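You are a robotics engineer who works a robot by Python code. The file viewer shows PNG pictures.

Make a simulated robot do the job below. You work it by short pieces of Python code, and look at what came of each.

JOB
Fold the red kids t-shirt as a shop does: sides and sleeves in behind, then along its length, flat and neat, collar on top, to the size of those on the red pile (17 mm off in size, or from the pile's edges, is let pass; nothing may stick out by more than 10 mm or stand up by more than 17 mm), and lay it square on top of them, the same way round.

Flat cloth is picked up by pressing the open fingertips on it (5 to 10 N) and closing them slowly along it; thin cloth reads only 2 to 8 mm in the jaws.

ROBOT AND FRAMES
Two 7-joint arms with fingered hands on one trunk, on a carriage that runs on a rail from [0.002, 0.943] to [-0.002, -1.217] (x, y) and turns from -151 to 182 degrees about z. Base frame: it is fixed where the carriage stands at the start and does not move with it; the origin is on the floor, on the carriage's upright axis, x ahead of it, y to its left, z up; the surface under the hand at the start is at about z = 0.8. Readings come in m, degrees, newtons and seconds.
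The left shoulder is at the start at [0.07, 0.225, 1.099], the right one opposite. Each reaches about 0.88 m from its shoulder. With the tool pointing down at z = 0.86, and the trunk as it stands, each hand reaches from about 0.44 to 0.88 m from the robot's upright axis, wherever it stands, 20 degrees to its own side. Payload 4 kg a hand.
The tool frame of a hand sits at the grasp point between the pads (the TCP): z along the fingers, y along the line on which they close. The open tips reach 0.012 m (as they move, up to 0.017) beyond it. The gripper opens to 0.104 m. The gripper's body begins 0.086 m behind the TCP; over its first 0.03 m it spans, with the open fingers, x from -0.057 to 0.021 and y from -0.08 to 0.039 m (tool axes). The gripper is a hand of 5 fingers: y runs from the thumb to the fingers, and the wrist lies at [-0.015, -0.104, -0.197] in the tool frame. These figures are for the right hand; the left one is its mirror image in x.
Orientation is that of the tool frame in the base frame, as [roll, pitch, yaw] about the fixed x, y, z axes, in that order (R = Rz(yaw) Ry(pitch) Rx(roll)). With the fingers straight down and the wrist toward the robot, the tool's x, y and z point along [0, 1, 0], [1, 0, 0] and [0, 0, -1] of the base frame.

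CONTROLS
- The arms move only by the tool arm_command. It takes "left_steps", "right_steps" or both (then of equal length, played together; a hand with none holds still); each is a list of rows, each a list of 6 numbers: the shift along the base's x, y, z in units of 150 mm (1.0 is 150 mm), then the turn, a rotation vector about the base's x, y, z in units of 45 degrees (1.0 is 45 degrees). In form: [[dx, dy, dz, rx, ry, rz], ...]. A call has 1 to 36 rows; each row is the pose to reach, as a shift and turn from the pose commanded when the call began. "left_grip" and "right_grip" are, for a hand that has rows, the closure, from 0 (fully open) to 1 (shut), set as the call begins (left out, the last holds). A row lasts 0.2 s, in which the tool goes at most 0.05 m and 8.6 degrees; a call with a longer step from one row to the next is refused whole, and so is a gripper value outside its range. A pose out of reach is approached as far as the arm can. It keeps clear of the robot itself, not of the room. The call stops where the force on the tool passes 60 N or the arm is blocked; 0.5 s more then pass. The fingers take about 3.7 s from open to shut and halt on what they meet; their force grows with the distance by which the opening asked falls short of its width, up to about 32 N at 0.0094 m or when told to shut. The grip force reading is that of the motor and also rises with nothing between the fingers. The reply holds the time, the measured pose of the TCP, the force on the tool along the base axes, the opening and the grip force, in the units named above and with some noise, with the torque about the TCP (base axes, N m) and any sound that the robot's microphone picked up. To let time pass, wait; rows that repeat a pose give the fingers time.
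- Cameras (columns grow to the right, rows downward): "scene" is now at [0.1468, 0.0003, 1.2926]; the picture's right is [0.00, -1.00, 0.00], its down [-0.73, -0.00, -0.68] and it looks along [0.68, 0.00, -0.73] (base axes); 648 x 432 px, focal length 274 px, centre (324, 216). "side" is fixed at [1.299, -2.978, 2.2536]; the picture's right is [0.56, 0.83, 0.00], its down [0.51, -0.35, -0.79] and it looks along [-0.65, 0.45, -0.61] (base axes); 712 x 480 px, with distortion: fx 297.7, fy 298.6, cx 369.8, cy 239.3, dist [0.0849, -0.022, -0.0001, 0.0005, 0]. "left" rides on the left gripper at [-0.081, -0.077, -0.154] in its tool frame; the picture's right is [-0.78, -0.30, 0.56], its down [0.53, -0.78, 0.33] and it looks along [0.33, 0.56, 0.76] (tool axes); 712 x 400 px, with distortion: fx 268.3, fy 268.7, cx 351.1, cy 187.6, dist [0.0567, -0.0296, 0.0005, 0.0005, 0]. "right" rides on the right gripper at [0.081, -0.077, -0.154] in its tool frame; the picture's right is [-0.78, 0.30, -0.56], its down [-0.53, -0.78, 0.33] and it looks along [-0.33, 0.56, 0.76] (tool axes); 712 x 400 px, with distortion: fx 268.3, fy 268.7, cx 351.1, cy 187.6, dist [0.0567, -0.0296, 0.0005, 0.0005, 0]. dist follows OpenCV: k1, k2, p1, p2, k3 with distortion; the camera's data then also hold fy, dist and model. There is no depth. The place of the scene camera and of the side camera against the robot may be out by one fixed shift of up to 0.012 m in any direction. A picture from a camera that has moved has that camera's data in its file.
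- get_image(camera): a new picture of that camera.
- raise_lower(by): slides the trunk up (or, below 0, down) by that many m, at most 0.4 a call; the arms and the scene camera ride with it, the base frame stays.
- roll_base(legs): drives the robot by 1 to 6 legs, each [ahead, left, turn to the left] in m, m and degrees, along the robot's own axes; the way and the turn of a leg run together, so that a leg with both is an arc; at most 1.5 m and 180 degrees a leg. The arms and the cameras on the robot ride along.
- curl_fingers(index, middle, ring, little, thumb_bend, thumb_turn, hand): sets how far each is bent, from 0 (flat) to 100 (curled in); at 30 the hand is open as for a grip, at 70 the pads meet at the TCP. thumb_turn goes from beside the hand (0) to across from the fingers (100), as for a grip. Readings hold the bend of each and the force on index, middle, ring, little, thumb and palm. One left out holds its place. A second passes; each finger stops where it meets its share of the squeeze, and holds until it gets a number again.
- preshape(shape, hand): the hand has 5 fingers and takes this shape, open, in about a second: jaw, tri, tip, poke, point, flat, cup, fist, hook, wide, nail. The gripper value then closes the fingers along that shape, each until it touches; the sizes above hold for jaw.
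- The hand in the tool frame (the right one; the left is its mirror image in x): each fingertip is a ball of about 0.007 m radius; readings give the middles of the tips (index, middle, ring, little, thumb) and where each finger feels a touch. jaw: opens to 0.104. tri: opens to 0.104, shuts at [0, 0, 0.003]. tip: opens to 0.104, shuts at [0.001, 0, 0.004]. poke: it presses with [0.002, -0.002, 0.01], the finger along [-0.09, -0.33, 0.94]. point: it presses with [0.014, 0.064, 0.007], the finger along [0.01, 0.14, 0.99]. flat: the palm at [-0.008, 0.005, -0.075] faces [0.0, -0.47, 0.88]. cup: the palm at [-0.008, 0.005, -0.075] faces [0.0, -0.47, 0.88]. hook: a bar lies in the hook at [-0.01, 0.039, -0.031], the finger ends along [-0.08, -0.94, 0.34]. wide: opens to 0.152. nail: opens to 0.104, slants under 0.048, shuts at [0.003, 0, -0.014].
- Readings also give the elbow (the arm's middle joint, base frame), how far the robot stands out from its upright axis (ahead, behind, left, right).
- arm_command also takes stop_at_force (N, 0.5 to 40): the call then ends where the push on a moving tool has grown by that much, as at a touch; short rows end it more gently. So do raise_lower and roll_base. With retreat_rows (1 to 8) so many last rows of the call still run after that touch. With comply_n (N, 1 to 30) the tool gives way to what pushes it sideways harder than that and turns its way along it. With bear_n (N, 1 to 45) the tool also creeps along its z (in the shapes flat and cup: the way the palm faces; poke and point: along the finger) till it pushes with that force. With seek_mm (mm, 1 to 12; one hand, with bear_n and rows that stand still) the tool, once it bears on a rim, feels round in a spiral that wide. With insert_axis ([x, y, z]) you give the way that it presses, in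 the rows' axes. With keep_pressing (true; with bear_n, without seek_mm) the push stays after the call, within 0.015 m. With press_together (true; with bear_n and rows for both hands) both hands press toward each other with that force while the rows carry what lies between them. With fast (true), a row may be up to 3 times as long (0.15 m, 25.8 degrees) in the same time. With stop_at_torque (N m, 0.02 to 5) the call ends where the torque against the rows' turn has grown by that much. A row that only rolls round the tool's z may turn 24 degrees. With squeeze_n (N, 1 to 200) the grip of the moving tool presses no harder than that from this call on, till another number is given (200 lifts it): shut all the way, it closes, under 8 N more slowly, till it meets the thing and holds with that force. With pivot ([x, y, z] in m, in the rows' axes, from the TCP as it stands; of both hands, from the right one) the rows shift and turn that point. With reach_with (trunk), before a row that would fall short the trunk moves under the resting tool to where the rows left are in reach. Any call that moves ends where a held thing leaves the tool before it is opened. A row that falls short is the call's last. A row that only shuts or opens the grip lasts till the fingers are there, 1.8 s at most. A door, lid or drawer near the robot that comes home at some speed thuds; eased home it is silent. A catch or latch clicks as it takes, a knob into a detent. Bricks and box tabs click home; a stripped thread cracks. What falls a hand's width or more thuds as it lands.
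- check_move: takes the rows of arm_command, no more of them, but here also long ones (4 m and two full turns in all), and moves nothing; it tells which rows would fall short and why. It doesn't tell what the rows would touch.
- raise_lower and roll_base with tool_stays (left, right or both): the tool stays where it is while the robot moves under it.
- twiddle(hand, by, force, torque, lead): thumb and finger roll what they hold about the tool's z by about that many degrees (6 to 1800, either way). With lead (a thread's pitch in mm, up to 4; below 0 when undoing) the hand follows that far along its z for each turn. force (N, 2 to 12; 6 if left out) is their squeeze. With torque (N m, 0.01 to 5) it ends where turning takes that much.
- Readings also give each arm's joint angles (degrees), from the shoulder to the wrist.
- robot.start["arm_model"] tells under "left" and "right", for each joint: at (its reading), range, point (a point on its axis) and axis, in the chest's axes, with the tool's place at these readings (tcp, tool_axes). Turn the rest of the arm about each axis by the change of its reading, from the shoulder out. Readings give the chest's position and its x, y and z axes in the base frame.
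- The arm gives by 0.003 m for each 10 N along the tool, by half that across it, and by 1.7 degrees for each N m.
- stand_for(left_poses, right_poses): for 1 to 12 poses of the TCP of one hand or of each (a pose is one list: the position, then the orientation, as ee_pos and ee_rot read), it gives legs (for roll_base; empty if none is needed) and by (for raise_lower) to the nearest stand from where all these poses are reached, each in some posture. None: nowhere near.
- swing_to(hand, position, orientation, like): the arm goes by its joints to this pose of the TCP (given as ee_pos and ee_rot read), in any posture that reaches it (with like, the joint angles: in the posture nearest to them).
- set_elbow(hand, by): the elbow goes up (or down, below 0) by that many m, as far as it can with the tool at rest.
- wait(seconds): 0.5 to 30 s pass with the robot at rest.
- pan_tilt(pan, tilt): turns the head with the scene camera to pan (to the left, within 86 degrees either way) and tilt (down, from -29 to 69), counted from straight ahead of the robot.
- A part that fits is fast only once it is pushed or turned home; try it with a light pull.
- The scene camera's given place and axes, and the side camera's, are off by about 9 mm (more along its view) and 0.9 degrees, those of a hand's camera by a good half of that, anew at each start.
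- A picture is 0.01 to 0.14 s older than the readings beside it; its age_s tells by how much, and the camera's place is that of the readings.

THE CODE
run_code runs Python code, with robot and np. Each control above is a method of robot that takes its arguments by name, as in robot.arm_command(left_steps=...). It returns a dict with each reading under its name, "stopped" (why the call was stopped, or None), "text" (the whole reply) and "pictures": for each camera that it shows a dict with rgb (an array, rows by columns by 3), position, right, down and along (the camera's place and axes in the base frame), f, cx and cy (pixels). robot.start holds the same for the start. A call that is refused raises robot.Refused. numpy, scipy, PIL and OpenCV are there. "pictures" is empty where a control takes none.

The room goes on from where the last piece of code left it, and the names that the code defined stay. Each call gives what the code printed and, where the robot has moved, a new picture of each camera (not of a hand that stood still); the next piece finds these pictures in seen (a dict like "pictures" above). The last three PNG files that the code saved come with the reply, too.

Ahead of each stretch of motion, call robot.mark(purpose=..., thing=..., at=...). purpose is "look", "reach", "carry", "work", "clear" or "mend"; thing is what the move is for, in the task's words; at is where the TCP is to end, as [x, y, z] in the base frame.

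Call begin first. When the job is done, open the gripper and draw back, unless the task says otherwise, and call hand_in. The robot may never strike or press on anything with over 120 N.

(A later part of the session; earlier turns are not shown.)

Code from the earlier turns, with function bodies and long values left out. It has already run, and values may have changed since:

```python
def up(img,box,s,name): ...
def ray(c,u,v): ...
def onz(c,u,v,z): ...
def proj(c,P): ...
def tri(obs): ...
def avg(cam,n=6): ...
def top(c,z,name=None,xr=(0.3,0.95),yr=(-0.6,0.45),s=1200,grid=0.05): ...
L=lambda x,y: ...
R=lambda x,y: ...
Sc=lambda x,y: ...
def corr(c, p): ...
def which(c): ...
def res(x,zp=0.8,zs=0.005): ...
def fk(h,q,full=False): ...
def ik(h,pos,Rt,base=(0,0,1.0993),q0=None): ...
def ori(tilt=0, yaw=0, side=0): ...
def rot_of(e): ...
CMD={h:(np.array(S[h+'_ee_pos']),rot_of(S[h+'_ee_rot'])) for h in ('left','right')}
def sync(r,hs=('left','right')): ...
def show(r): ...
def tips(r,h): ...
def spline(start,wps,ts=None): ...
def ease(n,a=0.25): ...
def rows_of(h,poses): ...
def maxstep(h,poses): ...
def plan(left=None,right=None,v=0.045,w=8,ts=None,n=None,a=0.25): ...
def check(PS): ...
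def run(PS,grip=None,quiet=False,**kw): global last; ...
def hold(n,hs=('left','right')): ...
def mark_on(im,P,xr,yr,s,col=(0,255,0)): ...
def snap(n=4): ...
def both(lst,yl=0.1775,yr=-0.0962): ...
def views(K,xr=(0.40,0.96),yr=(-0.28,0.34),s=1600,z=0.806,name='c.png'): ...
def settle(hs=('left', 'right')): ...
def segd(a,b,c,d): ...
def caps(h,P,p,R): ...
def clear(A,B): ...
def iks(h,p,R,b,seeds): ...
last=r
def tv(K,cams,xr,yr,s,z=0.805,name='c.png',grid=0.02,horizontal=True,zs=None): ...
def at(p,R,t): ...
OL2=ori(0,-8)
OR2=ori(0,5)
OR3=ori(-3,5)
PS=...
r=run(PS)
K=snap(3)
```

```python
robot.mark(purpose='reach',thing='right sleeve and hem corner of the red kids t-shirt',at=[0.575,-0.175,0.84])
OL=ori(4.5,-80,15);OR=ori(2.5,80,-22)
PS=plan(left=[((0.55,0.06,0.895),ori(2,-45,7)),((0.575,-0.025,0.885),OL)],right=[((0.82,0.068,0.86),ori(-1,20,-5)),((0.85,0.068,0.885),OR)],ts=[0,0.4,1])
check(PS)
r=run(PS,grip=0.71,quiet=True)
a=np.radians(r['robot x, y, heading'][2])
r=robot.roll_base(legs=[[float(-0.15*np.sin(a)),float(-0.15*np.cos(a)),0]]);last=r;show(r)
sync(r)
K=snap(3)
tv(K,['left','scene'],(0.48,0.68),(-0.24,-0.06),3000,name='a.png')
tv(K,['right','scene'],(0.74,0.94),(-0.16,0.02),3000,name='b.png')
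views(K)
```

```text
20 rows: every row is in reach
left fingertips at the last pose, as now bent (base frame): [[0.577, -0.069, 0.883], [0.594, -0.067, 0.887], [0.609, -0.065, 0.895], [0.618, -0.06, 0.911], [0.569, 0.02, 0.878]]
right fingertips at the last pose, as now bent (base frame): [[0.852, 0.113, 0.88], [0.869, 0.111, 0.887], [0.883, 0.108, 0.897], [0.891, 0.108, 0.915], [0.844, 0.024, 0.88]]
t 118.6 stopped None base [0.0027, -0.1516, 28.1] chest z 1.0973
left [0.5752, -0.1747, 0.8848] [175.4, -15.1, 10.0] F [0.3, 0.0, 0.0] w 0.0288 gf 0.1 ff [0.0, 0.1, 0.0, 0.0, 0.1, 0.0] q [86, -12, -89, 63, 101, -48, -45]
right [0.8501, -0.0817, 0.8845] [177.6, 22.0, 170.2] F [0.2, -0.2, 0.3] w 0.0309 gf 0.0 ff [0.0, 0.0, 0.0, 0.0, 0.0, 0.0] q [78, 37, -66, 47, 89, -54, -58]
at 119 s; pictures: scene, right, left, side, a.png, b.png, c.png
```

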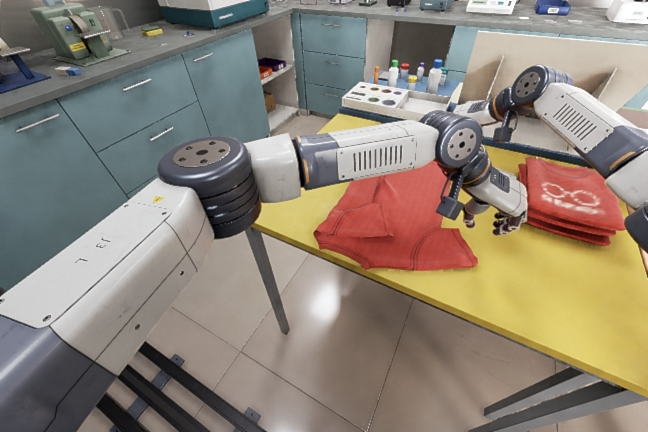

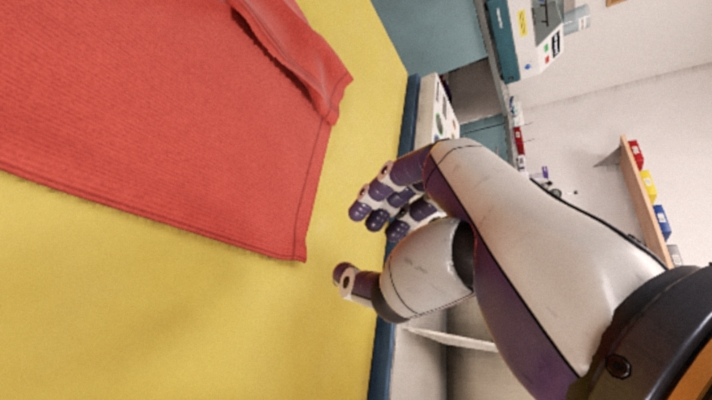

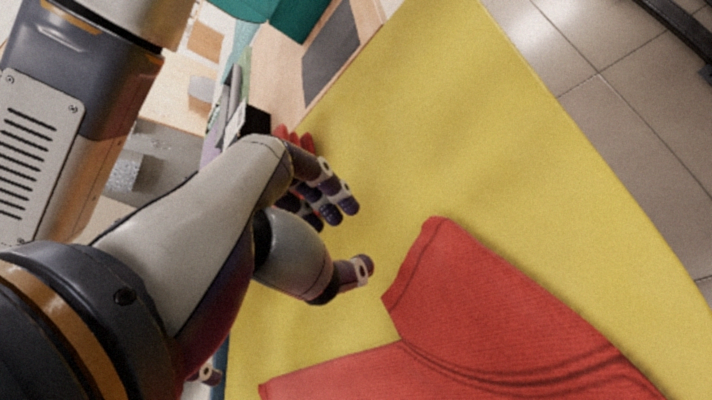

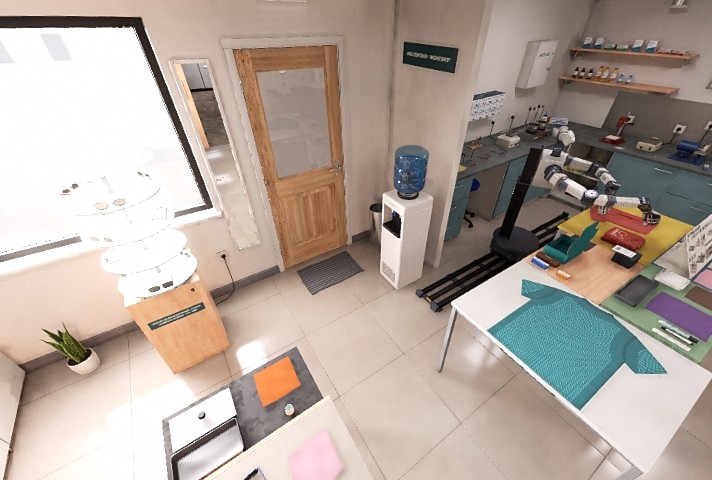

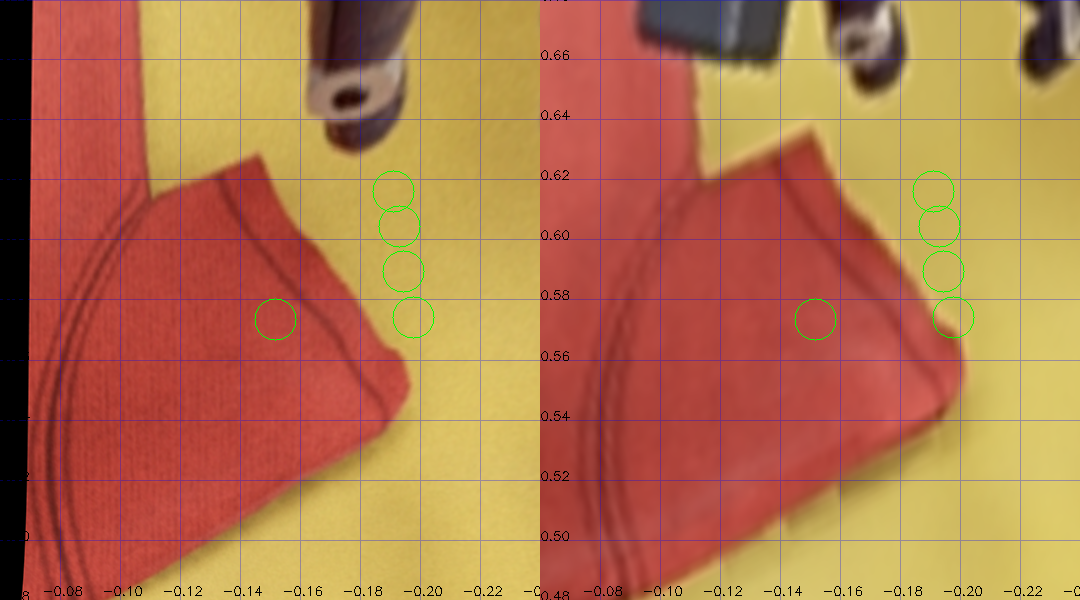

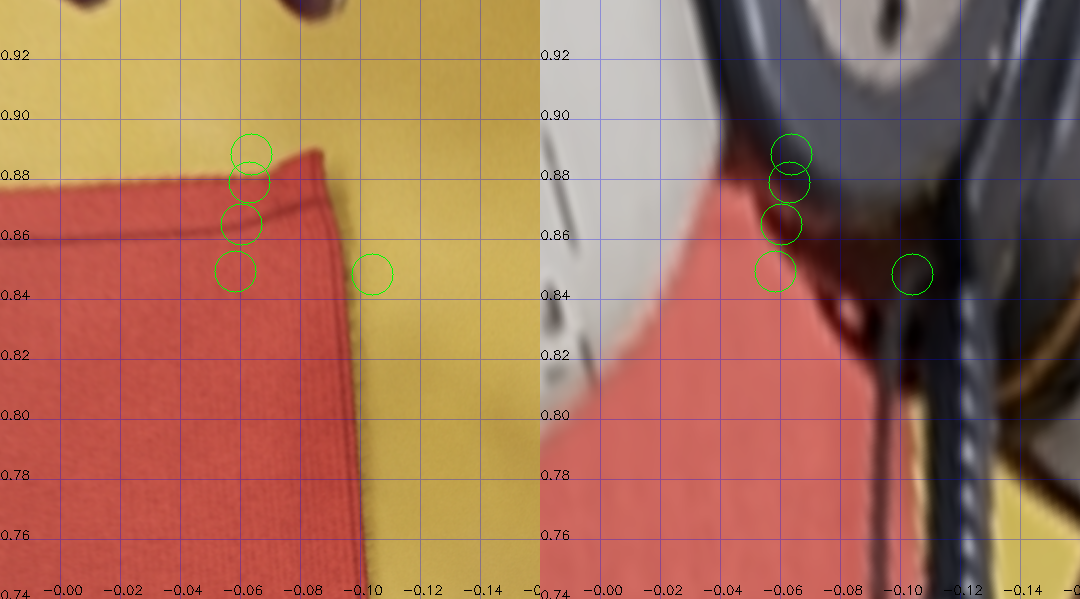

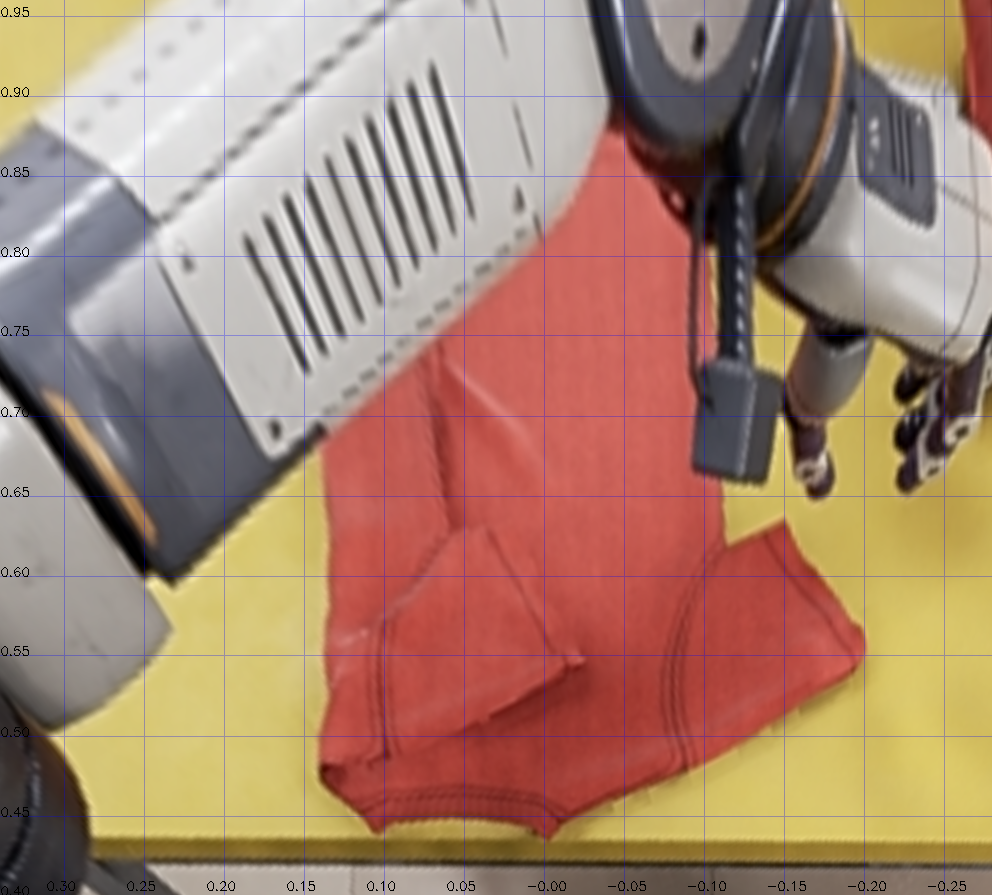

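```python
PS=plan(left=[((0.556,-0.183,0.84),OL),((0.553,-0.182,0.817),OL)],right=[((0.86,-0.086,0.84),OR),((0.861,-0.086,0.817),OR)],v=0.022)
check(PS)
r=run(PS,grip={'left':0.76,'right':0.79},quiet=True)
r=run(hold(3),bear_n=6,quiet=True)
for h in ('left','right'): print(h,tips(r,h).round(4).tolist())
r=run(hold(5),grip=1.0,bear_n=6,squeeze_n=14)
for h in ('left','right'): print(h,last[h+'_fingertips'],last[h+'_bend'])
K=snap(3)
up(K['right']['rgb'],(200,120,450,340),4,'a.png')
up(K['left']['rgb'],(260,120,510,340),4,'b.png')
views(K)
```

```text
5 rows: every row is in reach
left fingertips at the last pose, as now bent (base frame): [[0.552, -0.205, 0.813], [0.568, -0.202, 0.818], [0.582, -0.2, 0.826], [0.594, -0.2, 0.841], [0.551, -0.16, 0.813]]
right fingertips at the last pose, as now bent (base frame): [[0.86, -0.064, 0.812], [0.876, -0.066, 0.818], [0.89, -0.068, 0.829], [0.9, -0.068, 0.845], [0.858, -0.109, 0.813]]
left [[0.5513, -0.2029, 0.8098], [0.5685, -0.2012, 0.8145], [0.5825, -0.1988, 0.8229], [0.594, -0.1972, 0.8384], [0.5515, -0.1621, 0.8097]]
right [[0.8607, -0.0679, 0.8086], [0.876, -0.07, 0.8154], [0.8896, -0.0729, 0.8252], [0.8996, -0.0725, 0.8425], [0.86, -0.1047, 0.8115]]
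t 123.6 stopped None base [0.0027, -0.1518, 28.1] chest z 1.0974
left [0.553, -0.1838, 0.813] [175.3, -15.2, 10.0] F [-1.1, 0.2, 6.1] w 0.0 gf 14.3 ff [0.0, 0.0, 0.0, 0.0, 4.2, 0.0] q [79, -11, -94, 66, 94, -42, -42]
right [0.8631, -0.0857, 0.8134] [177.3, 22.1, 170.1] F [-1.5, -0.1, 5.6] w 0.0 gf 14.2 ff [0.0, 0.0, 0.0, 0.0, 0.0, 0.0] q [72, 31, -62, 35, 91, -50, -70]
  > left joints allow a turn about the tool's z of: [20.0, -10.0]
  > right joints allow a turn about the tool's z of: [20.0, -10.0]
left [[-0.0028, 0.0032, 0.0044], [0.012, 0.0027, 0.0044], [0.0279, -0.0009, 0.0011], [0.042, 0.0015, -0.0124], [0.0031, -0.0094, 0.0045]] [69.0, 71.0, 72.0, 72.0, 70.0, 100.0]
right [[0.003, 0.0041, 0.0039], [-0.0125, 0.0016, 0.004], [-0.0282, 0.0005, -0.0003], [-0.0436, 0.0024, -0.0114], [-0.003, -0.0023, 0.0018]] [70.0, 71.0, 72.0, 72.0, 70.0, 100.0]
at 124 s; pictures: scene, right, left, side, a.png, b.png, c.png
```

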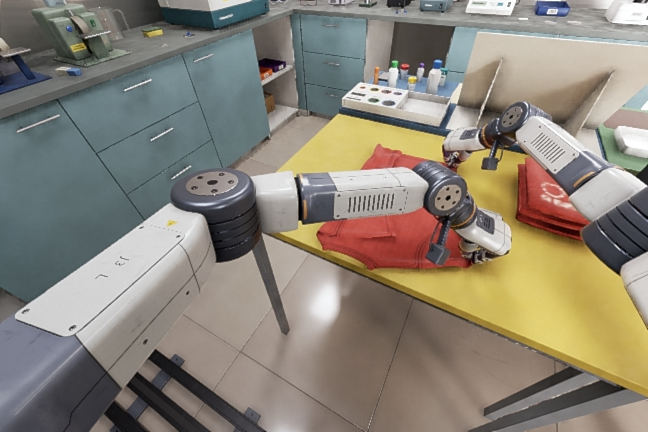

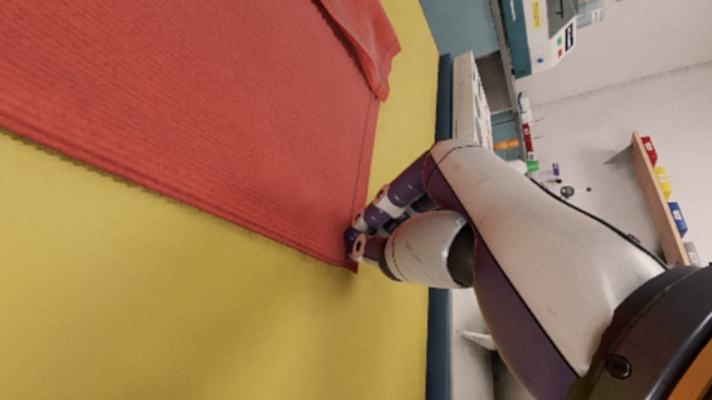

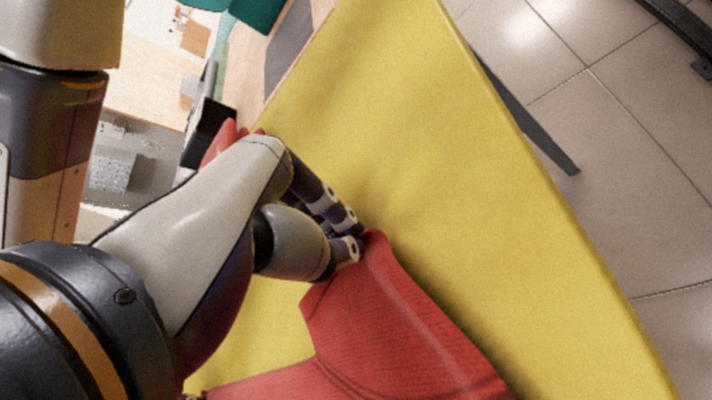

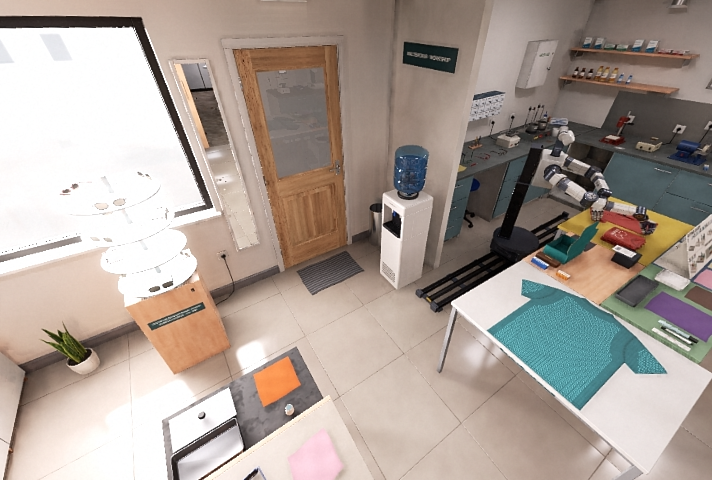

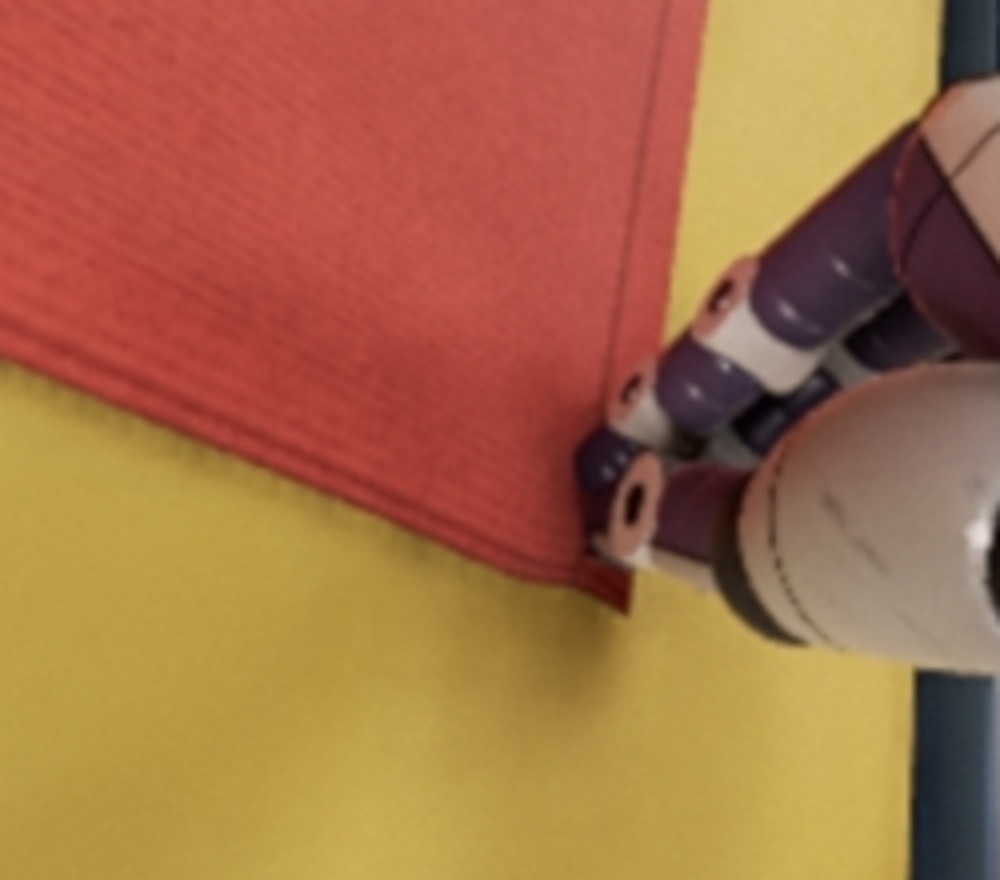

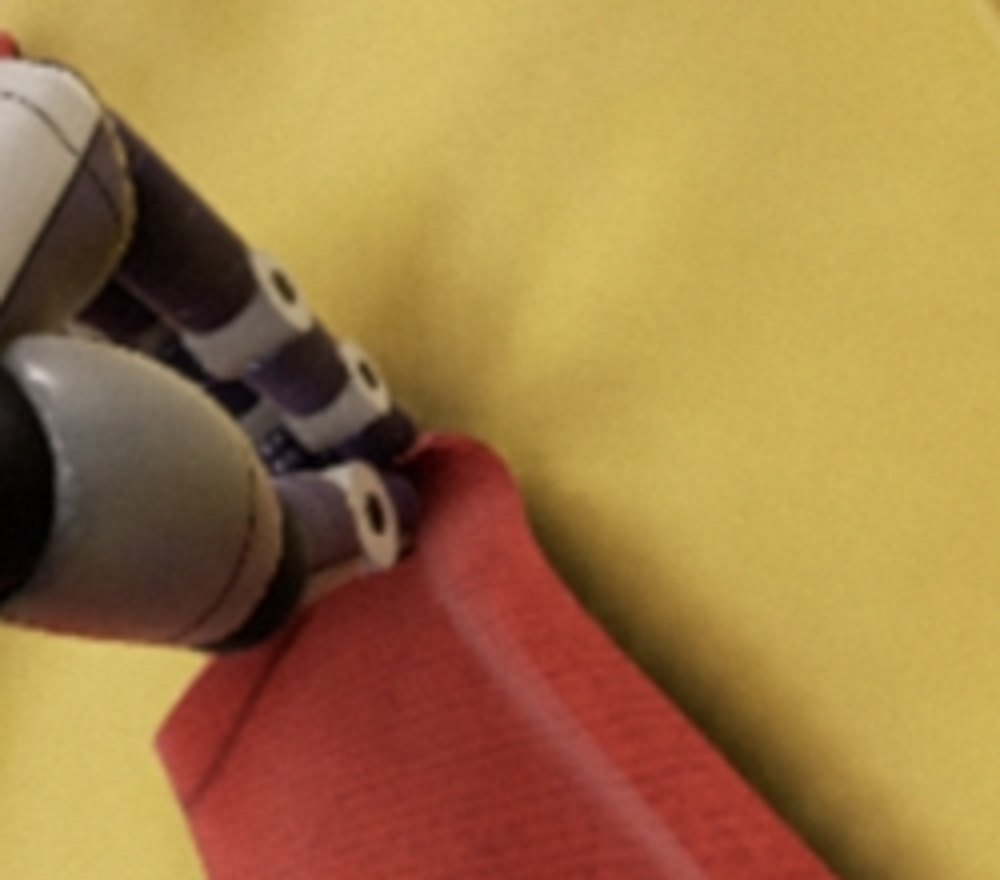

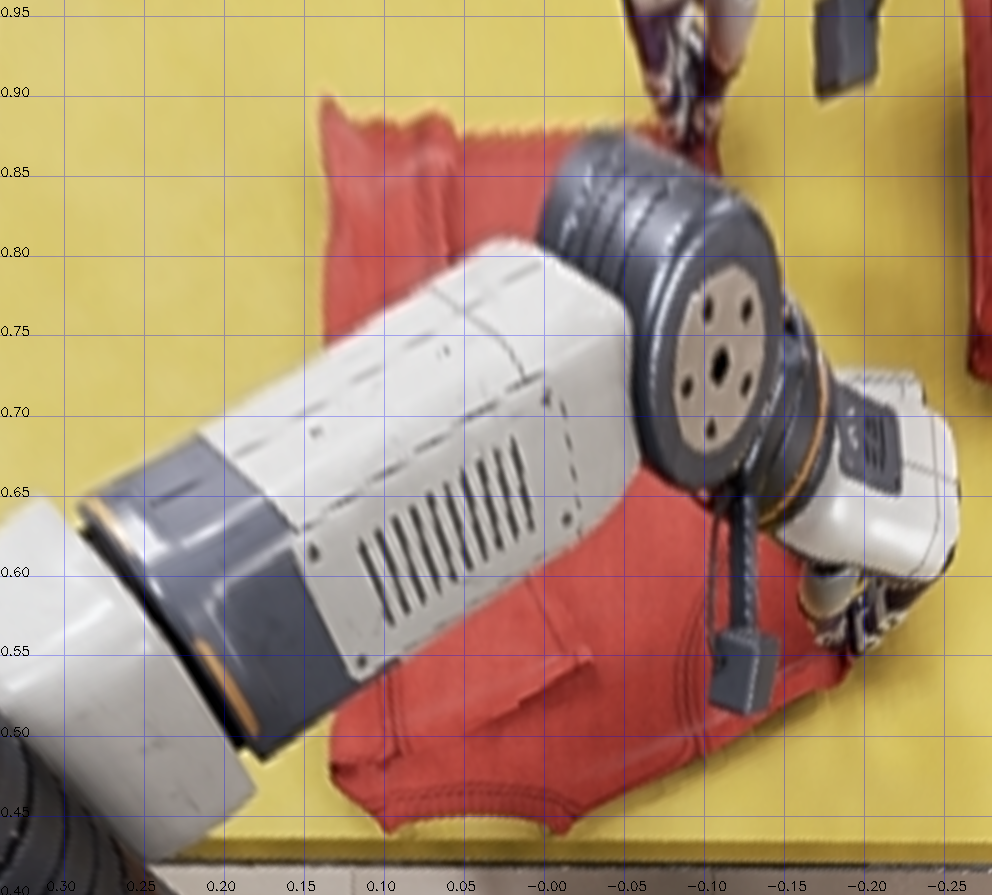

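```python
tv(K,['right'],(0.74,0.94),(-0.16,0.02),3000,name='b.png')
robot.mark(purpose='mend',thing='missed pinch on the right hem corner of the red kids t-shirt',at=[0.85,-0.094,0.814])
CMD['right']=(np.array(last['right_ee_pos'])-[0,0,0.002],OR)
OR=ori(6,78,-15)
PS=plan(right=[((0.858,-0.088,0.835),ori(4,79,-19)),((0.848,-0.094,0.835),OR),((0.848,-0.094,0.815),OR)],n=6)
check(PS)
for t in ([0.006,0.0225,0.004],[0,-0.0225,0.003],[0.006,0.007,0.004],[0,-0.008,0.003]): print(OR.apply(t).round(4))
```

```text
6 rows: every row is in reach
right fingertips at the last pose, as now bent (base frame): [[0.848, -0.09, 0.808], [0.863, -0.096, 0.812], [0.876, -0.101, 0.82], [0.887, -0.102, 0.835], [0.852, -0.098, 0.81]]
[-0.0005  0.0234 -0.0031]
[-0.0032 -0.0219 -0.0052]
[-0.0033  0.0082 -0.0047]
[-0.0006 -0.0077 -0.0037]
at 124 s; pictures: scene, side, b.png
```

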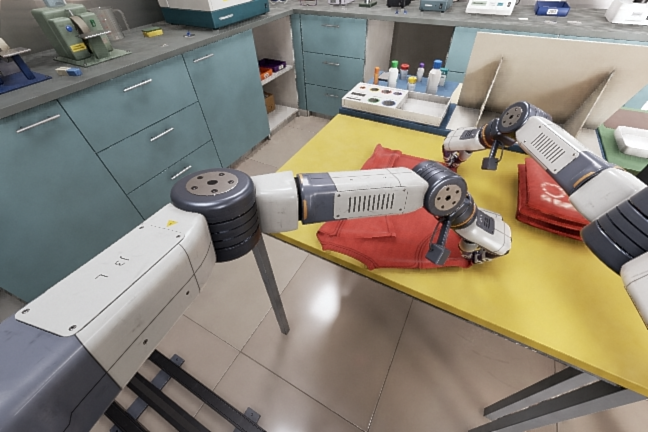

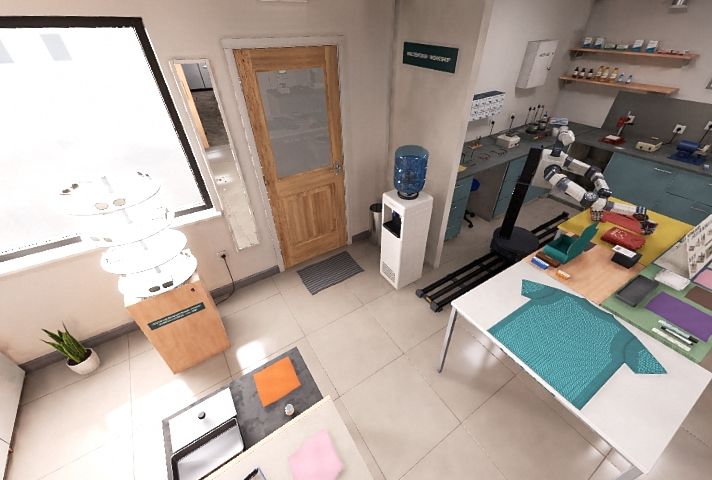

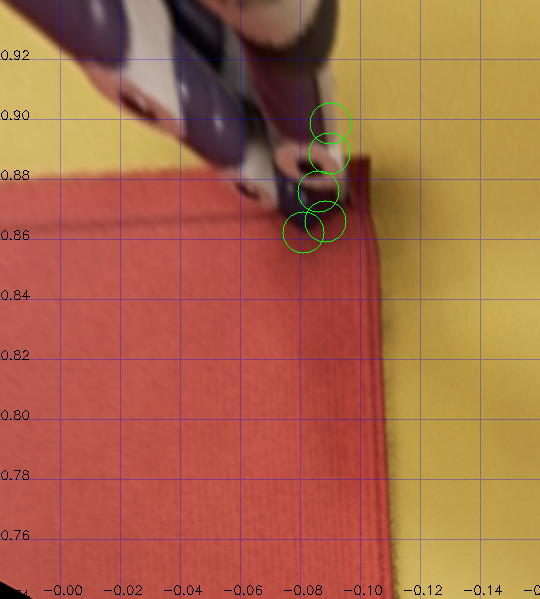

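```python
PS=plan(right=[((0.861,-0.087,0.83),ori(3,80,-21))],n=2,a=0)
r=run(PS,quiet=True)
PS=plan(right=[((0.853,-0.091,0.832),OR),((0.852,-0.091,0.817),OR)],n=7,a=0,ts=[0,0.7,1])
r=run(PS,grip=0.69,quiet=True)
r=run(hold(3,['right']),bear_n=7,quiet=True)
print(tips(r,'right').round(4).tolist())
r=run(hold(6,['right']),grip=1.0,bear_n=7,squeeze_n=20)
print(last['right_fingertips'],last['right_bend'])
K=snap(3)
up(K['right']['rgb'],(200,120,450,340),4,'a.png')
views(K)
```

```text
[[0.8526, -0.0682, 0.8121], [0.8682, -0.0711, 0.817], [0.8833, -0.0752, 0.8248], [0.8947, -0.0762, 0.8409], [0.8494, -0.1149, 0.8089]]
t 131.5 stopped None base [0.0027, -0.1518, 28.1] chest z 1.0974
left [0.5531, -0.1836, 0.8127] [175.3, -15.2, 10.0] F [-0.4, -0.1, 5.1] w 0.0 gf 14.0 ff [0.0, 0.1, 0.0, 0.1, 2.9, 0.0] q [79, -11, -94, 66, 94, -42, -42]
right [0.8542, -0.0907, 0.8124] [173.8, 15.2, 167.9] F [-1.5, 0.2, 7.2] w 0.0 gf 19.5 ff [0.0, 0.1, 0.0, 0.0, 0.0, 0.0] q [72, 31, -58, 31, 95, -54, -71]
  > right joints allow a turn about the tool's z of: [30.0, 0.0]
[[0.0054, -0.0001, 0.0026], [-0.0119, 0.0011, 0.0041], [-0.0282, -0.0001, 0.0009], [-0.0424, 0.0023, -0.0119], [-0.0037, -0.0026, 0.0024]] [71.0, 71.0, 72.0, 72.0, 70.0, 100.0]
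at 132 s; pictures: scene, right, side, a.png, c.png
```

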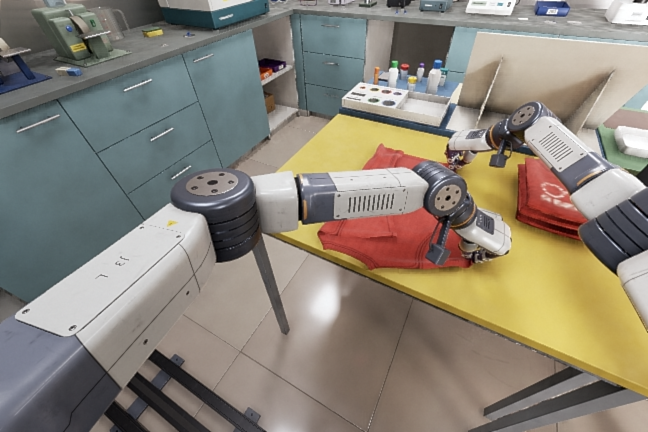

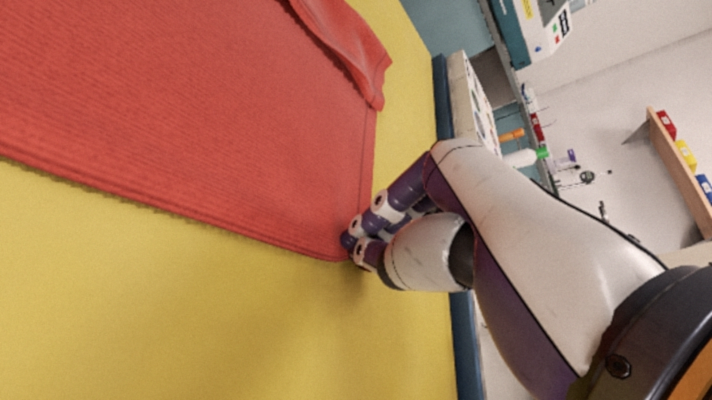

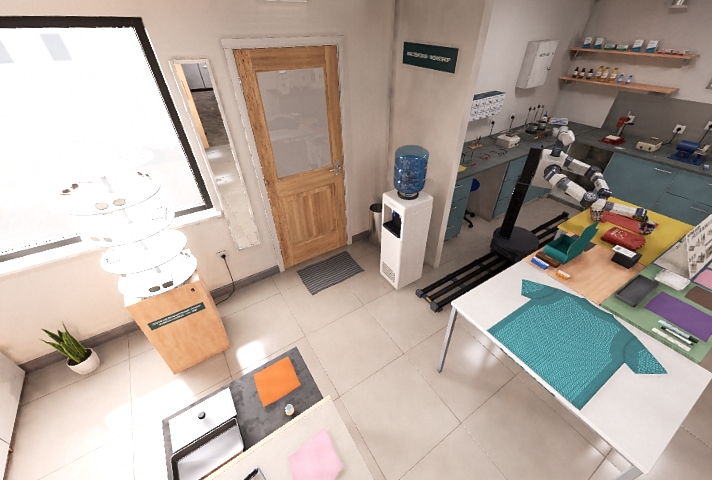

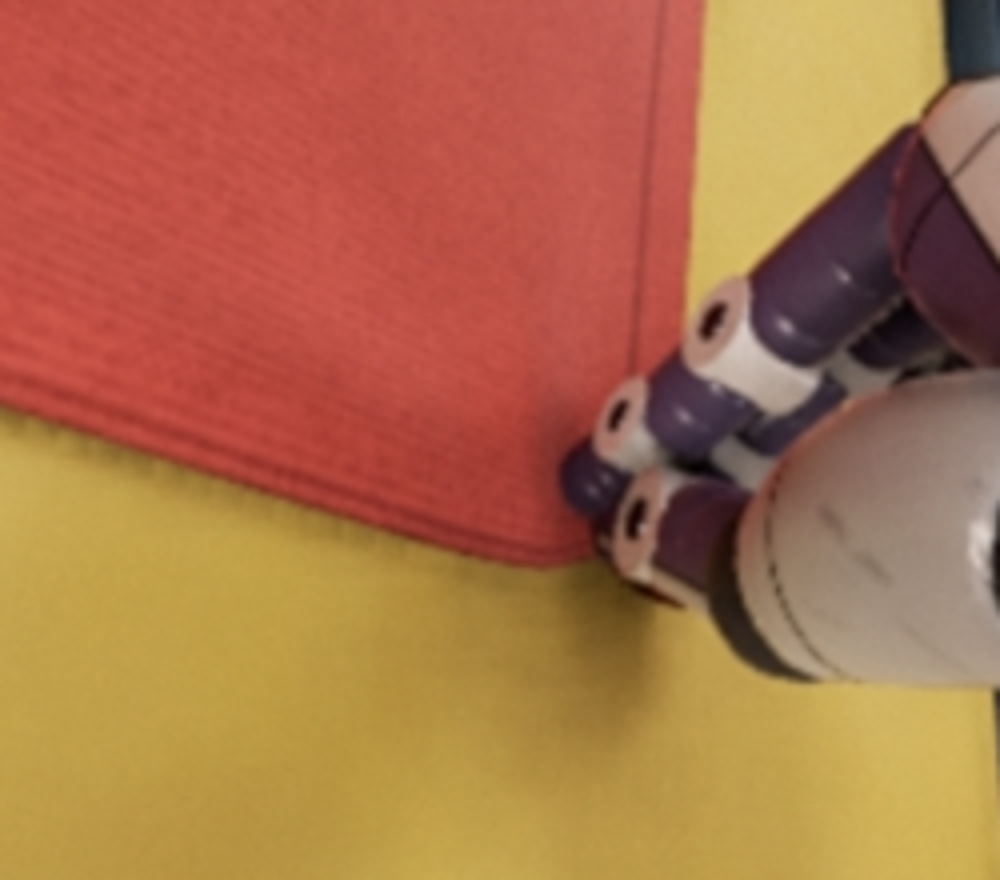

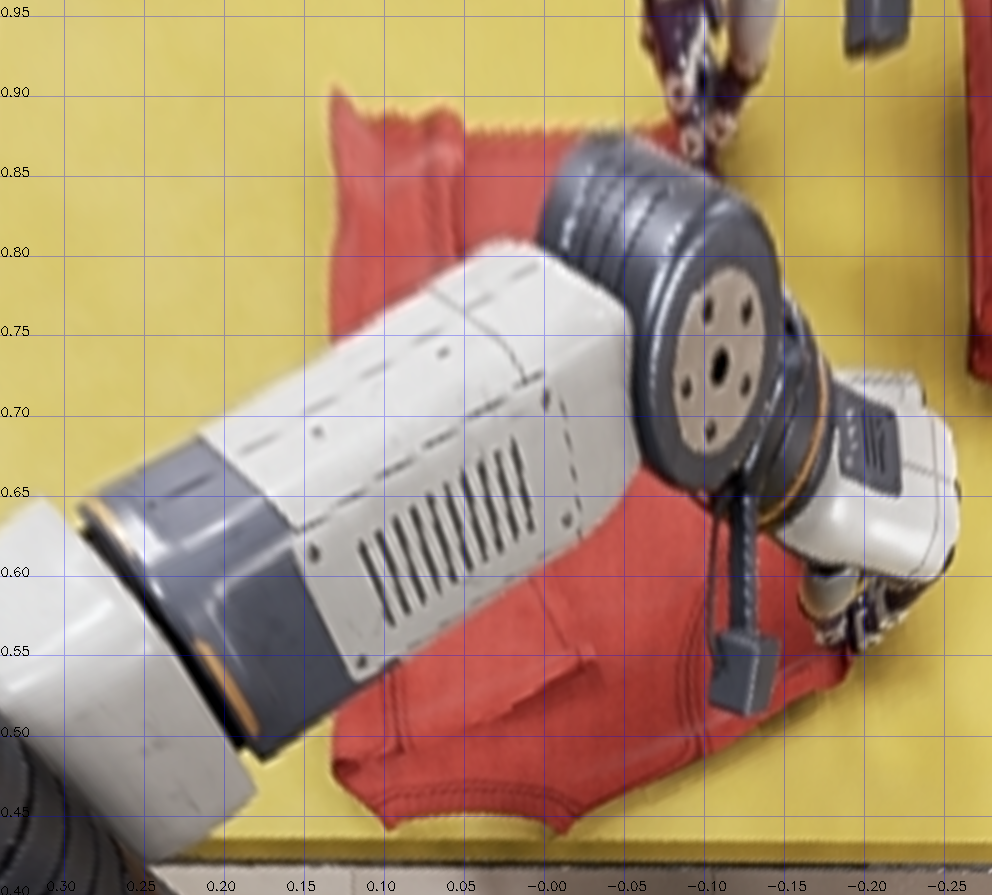

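```python
robot.mark(purpose='work',thing='fold the right side and sleeve of the red kids t-shirt onto its back',at=[0.553,0.08,0.83])
CMD['left']=(np.array(last['left_ee_pos'])-[0,0,0.002],OL);CMD['right']=(np.array(last['right_ee_pos'])-[0,0,0.002],OR)
PS=plan(left=[((0.553,-0.172,0.86),OL)],right=[((0.854,-0.087,0.835),OR)],n=3)
r=run(PS)
K=snap(2)
up(K['right']['rgb'],(200,120,450,340),4,'a.png')
up(K['left']['rgb'],(260,120,510,340),4,'b.png')
```

```text
t 133.4 stopped None base [0.0027, -0.1518, 28.1] chest z 1.0973
left [0.5547, -0.1716, 0.8586] [175.4, -15.1, 10.0] F [0.1, 0.1, -0.2] w 0.0 gf 6.1 ff [0.0, 0.0, 0.0, 0.1, 0.1, 0.1] q [83, -9, -90, 70, 96, -46, -41]
right [0.8544, -0.0876, 0.8318] [174.0, 15.1, 167.9] F [0.2, -0.2, 0.2] w 0.0 gf 2.6 ff [0.0, 0.0, 0.0, 0.1, 0.0, 0.0] q [73, 32, -58, 34, 94, -56, -68]
  > left joints allow a turn about the tool's z of: [30.0, -20.0]
  > right joints allow a turn about the tool's z of: [100.0, -10.0]
at 135 s; pictures: scene, right, left, side, a.png, b.png
```

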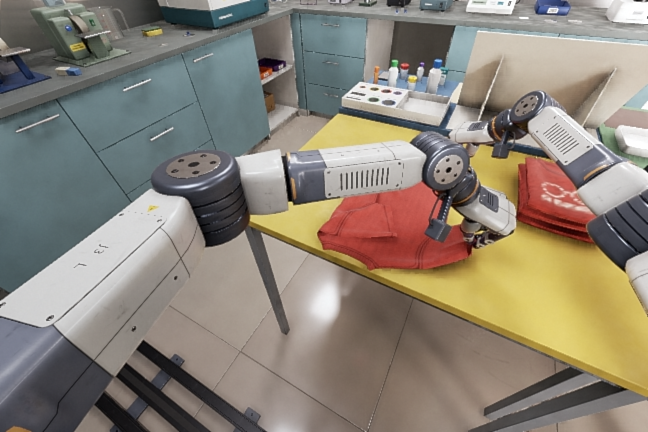

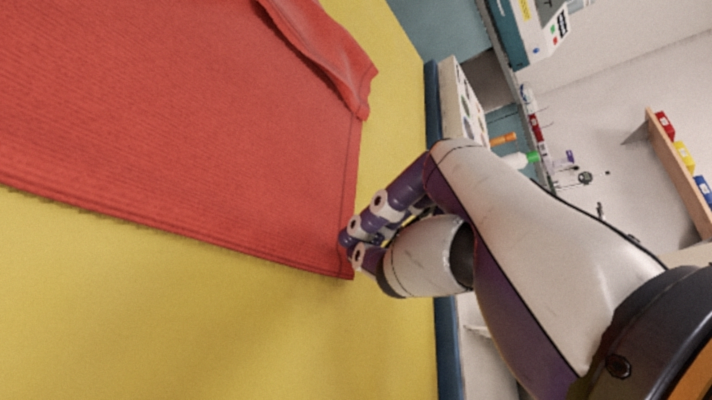

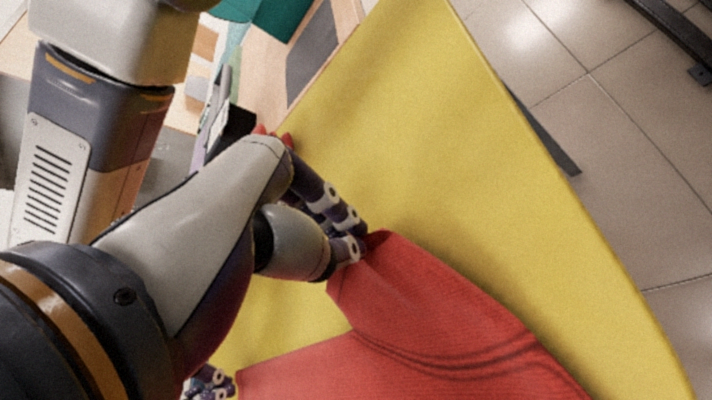

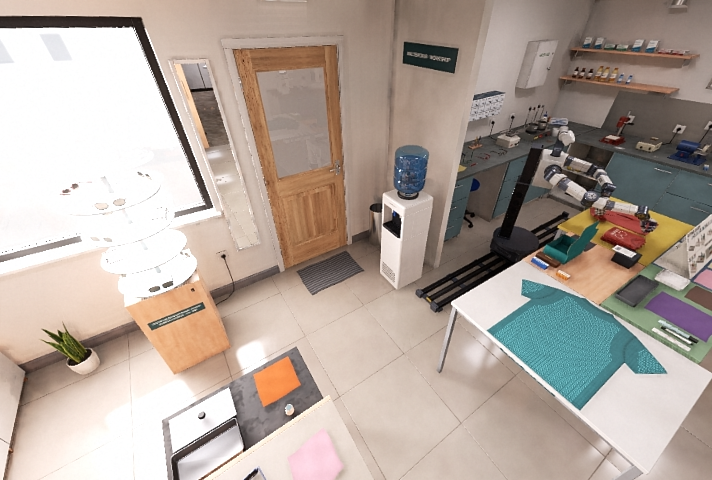

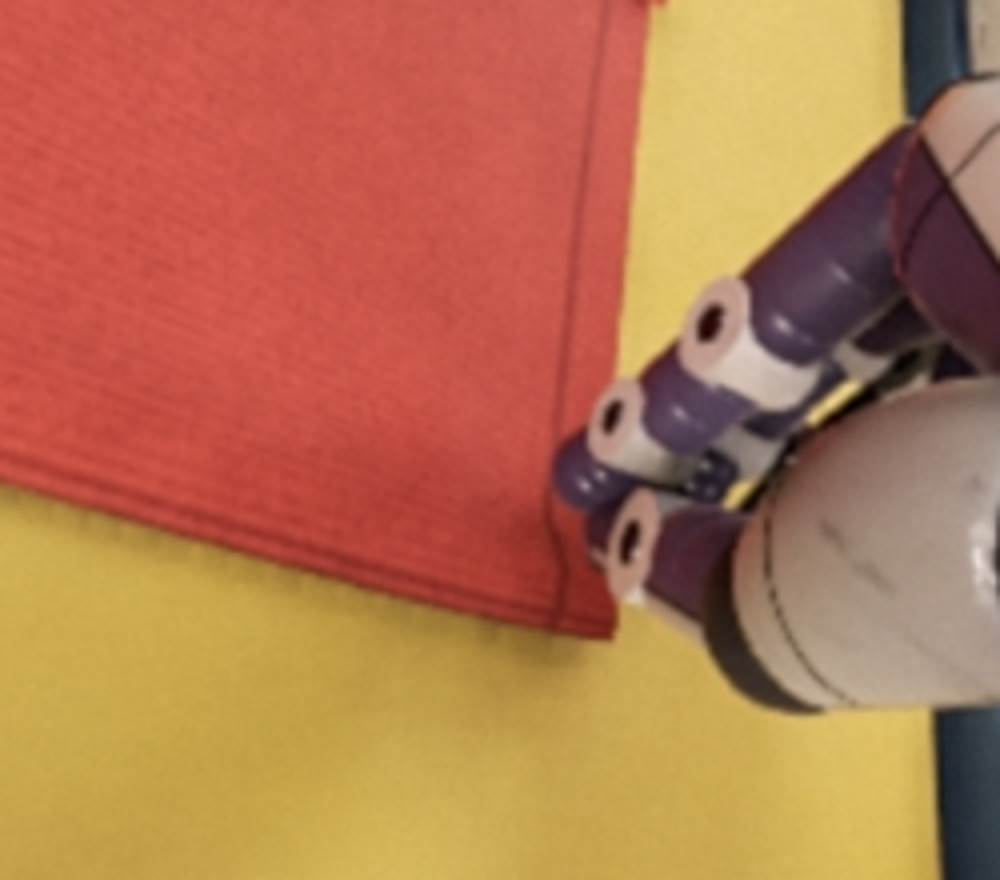

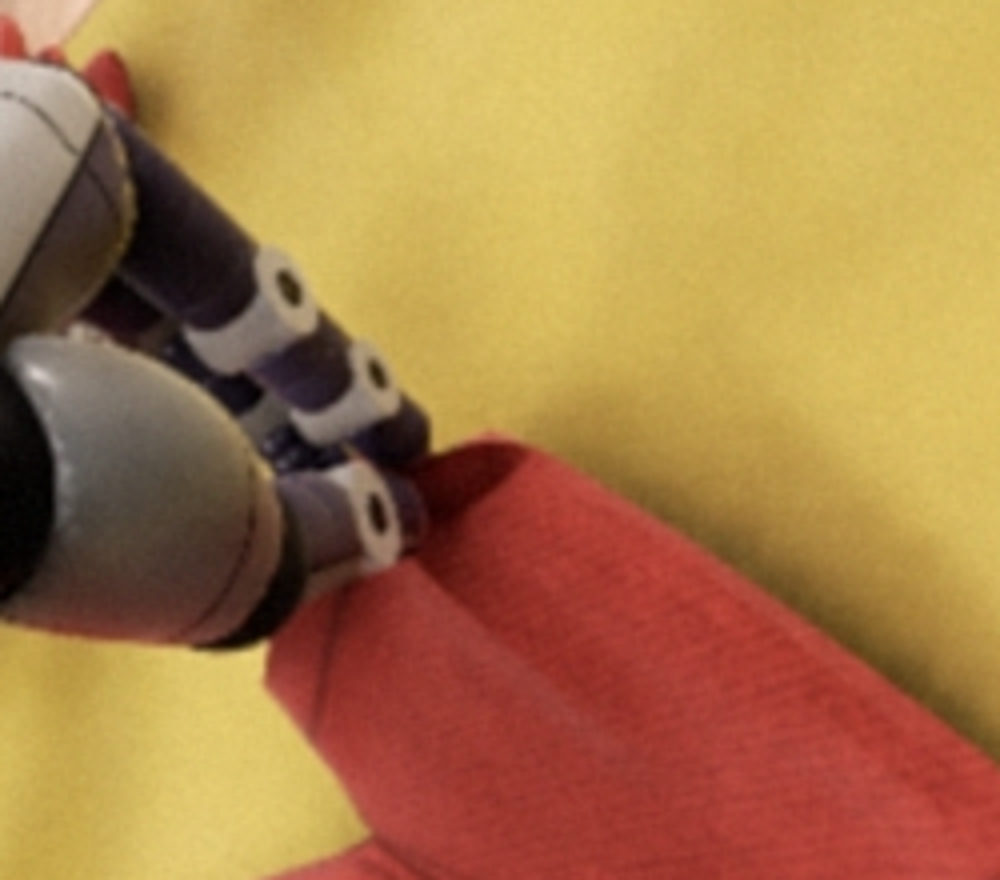

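```python
settle()
PS=plan(left=[((0.554,-0.135,0.90),OL),((0.554,-0.06,0.93),OL)],right=[((0.85,-0.125,0.84),OR),((0.84,-0.135,0.835),OR)],v=0.022)
check(PS)
r=run(PS,grip={'left':1.0,'right':0.62},squeeze_n=200)
K=snap(3)
up(K['right']['rgb'],(0,0,450,400),3,'a.png')
up(K['left']['rgb'],(200,120,600,400),3,'b.png')
tv(K,['right','scene'],(0.44,0.92),(-0.16,0.16),2000,name='c.png')
```

```text
8 rows: every row is in reach
left fingertips at the last pose, as now bent (base frame): [[0.55, -0.064, 0.925], [0.567, -0.061, 0.928], [0.581, -0.054, 0.936], [0.591, -0.054, 0.952], [0.556, -0.05, 0.926]]
right fingertips at the last pose, as now bent (base frame): [[0.834, -0.134, 0.831], [0.852, -0.133, 0.835], [0.868, -0.137, 0.842], [0.878, -0.139, 0.859], [0.843, -0.141, 0.834]]
t 136.8 stopped None base [0.0027, -0.1518, 28.1] chest z 1.0949
left [0.5545, -0.0591, 0.9299] [175.3, -15.1, 10.0] F [0.3, 0.0, -0.2] w 0.0 gf 14.4 ff [0.0, 0.1, 0.0, 0.0, 0.1, 0.1] q [88, 5, -84, 76, 105, -55, -48]
right [0.8406, -0.1355, 0.8355] [174.0, 15.2, 167.8] F [0.1, 0.1, 0.1] w 0.0384 gf 0.0 ff [0.1, 0.1, 0.0, 0.0, 0.0, 0.1] q [69, 41, -57, 47, 94, -57, -64]
  > left joints allow a turn about the tool's z of: [60.0, -170.0]
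  > right joints allow a turn about the tool's z of: [160.0, -20.0]
at 137 s; pictures: scene, right, left, side, a.png, b.png, c.png
```

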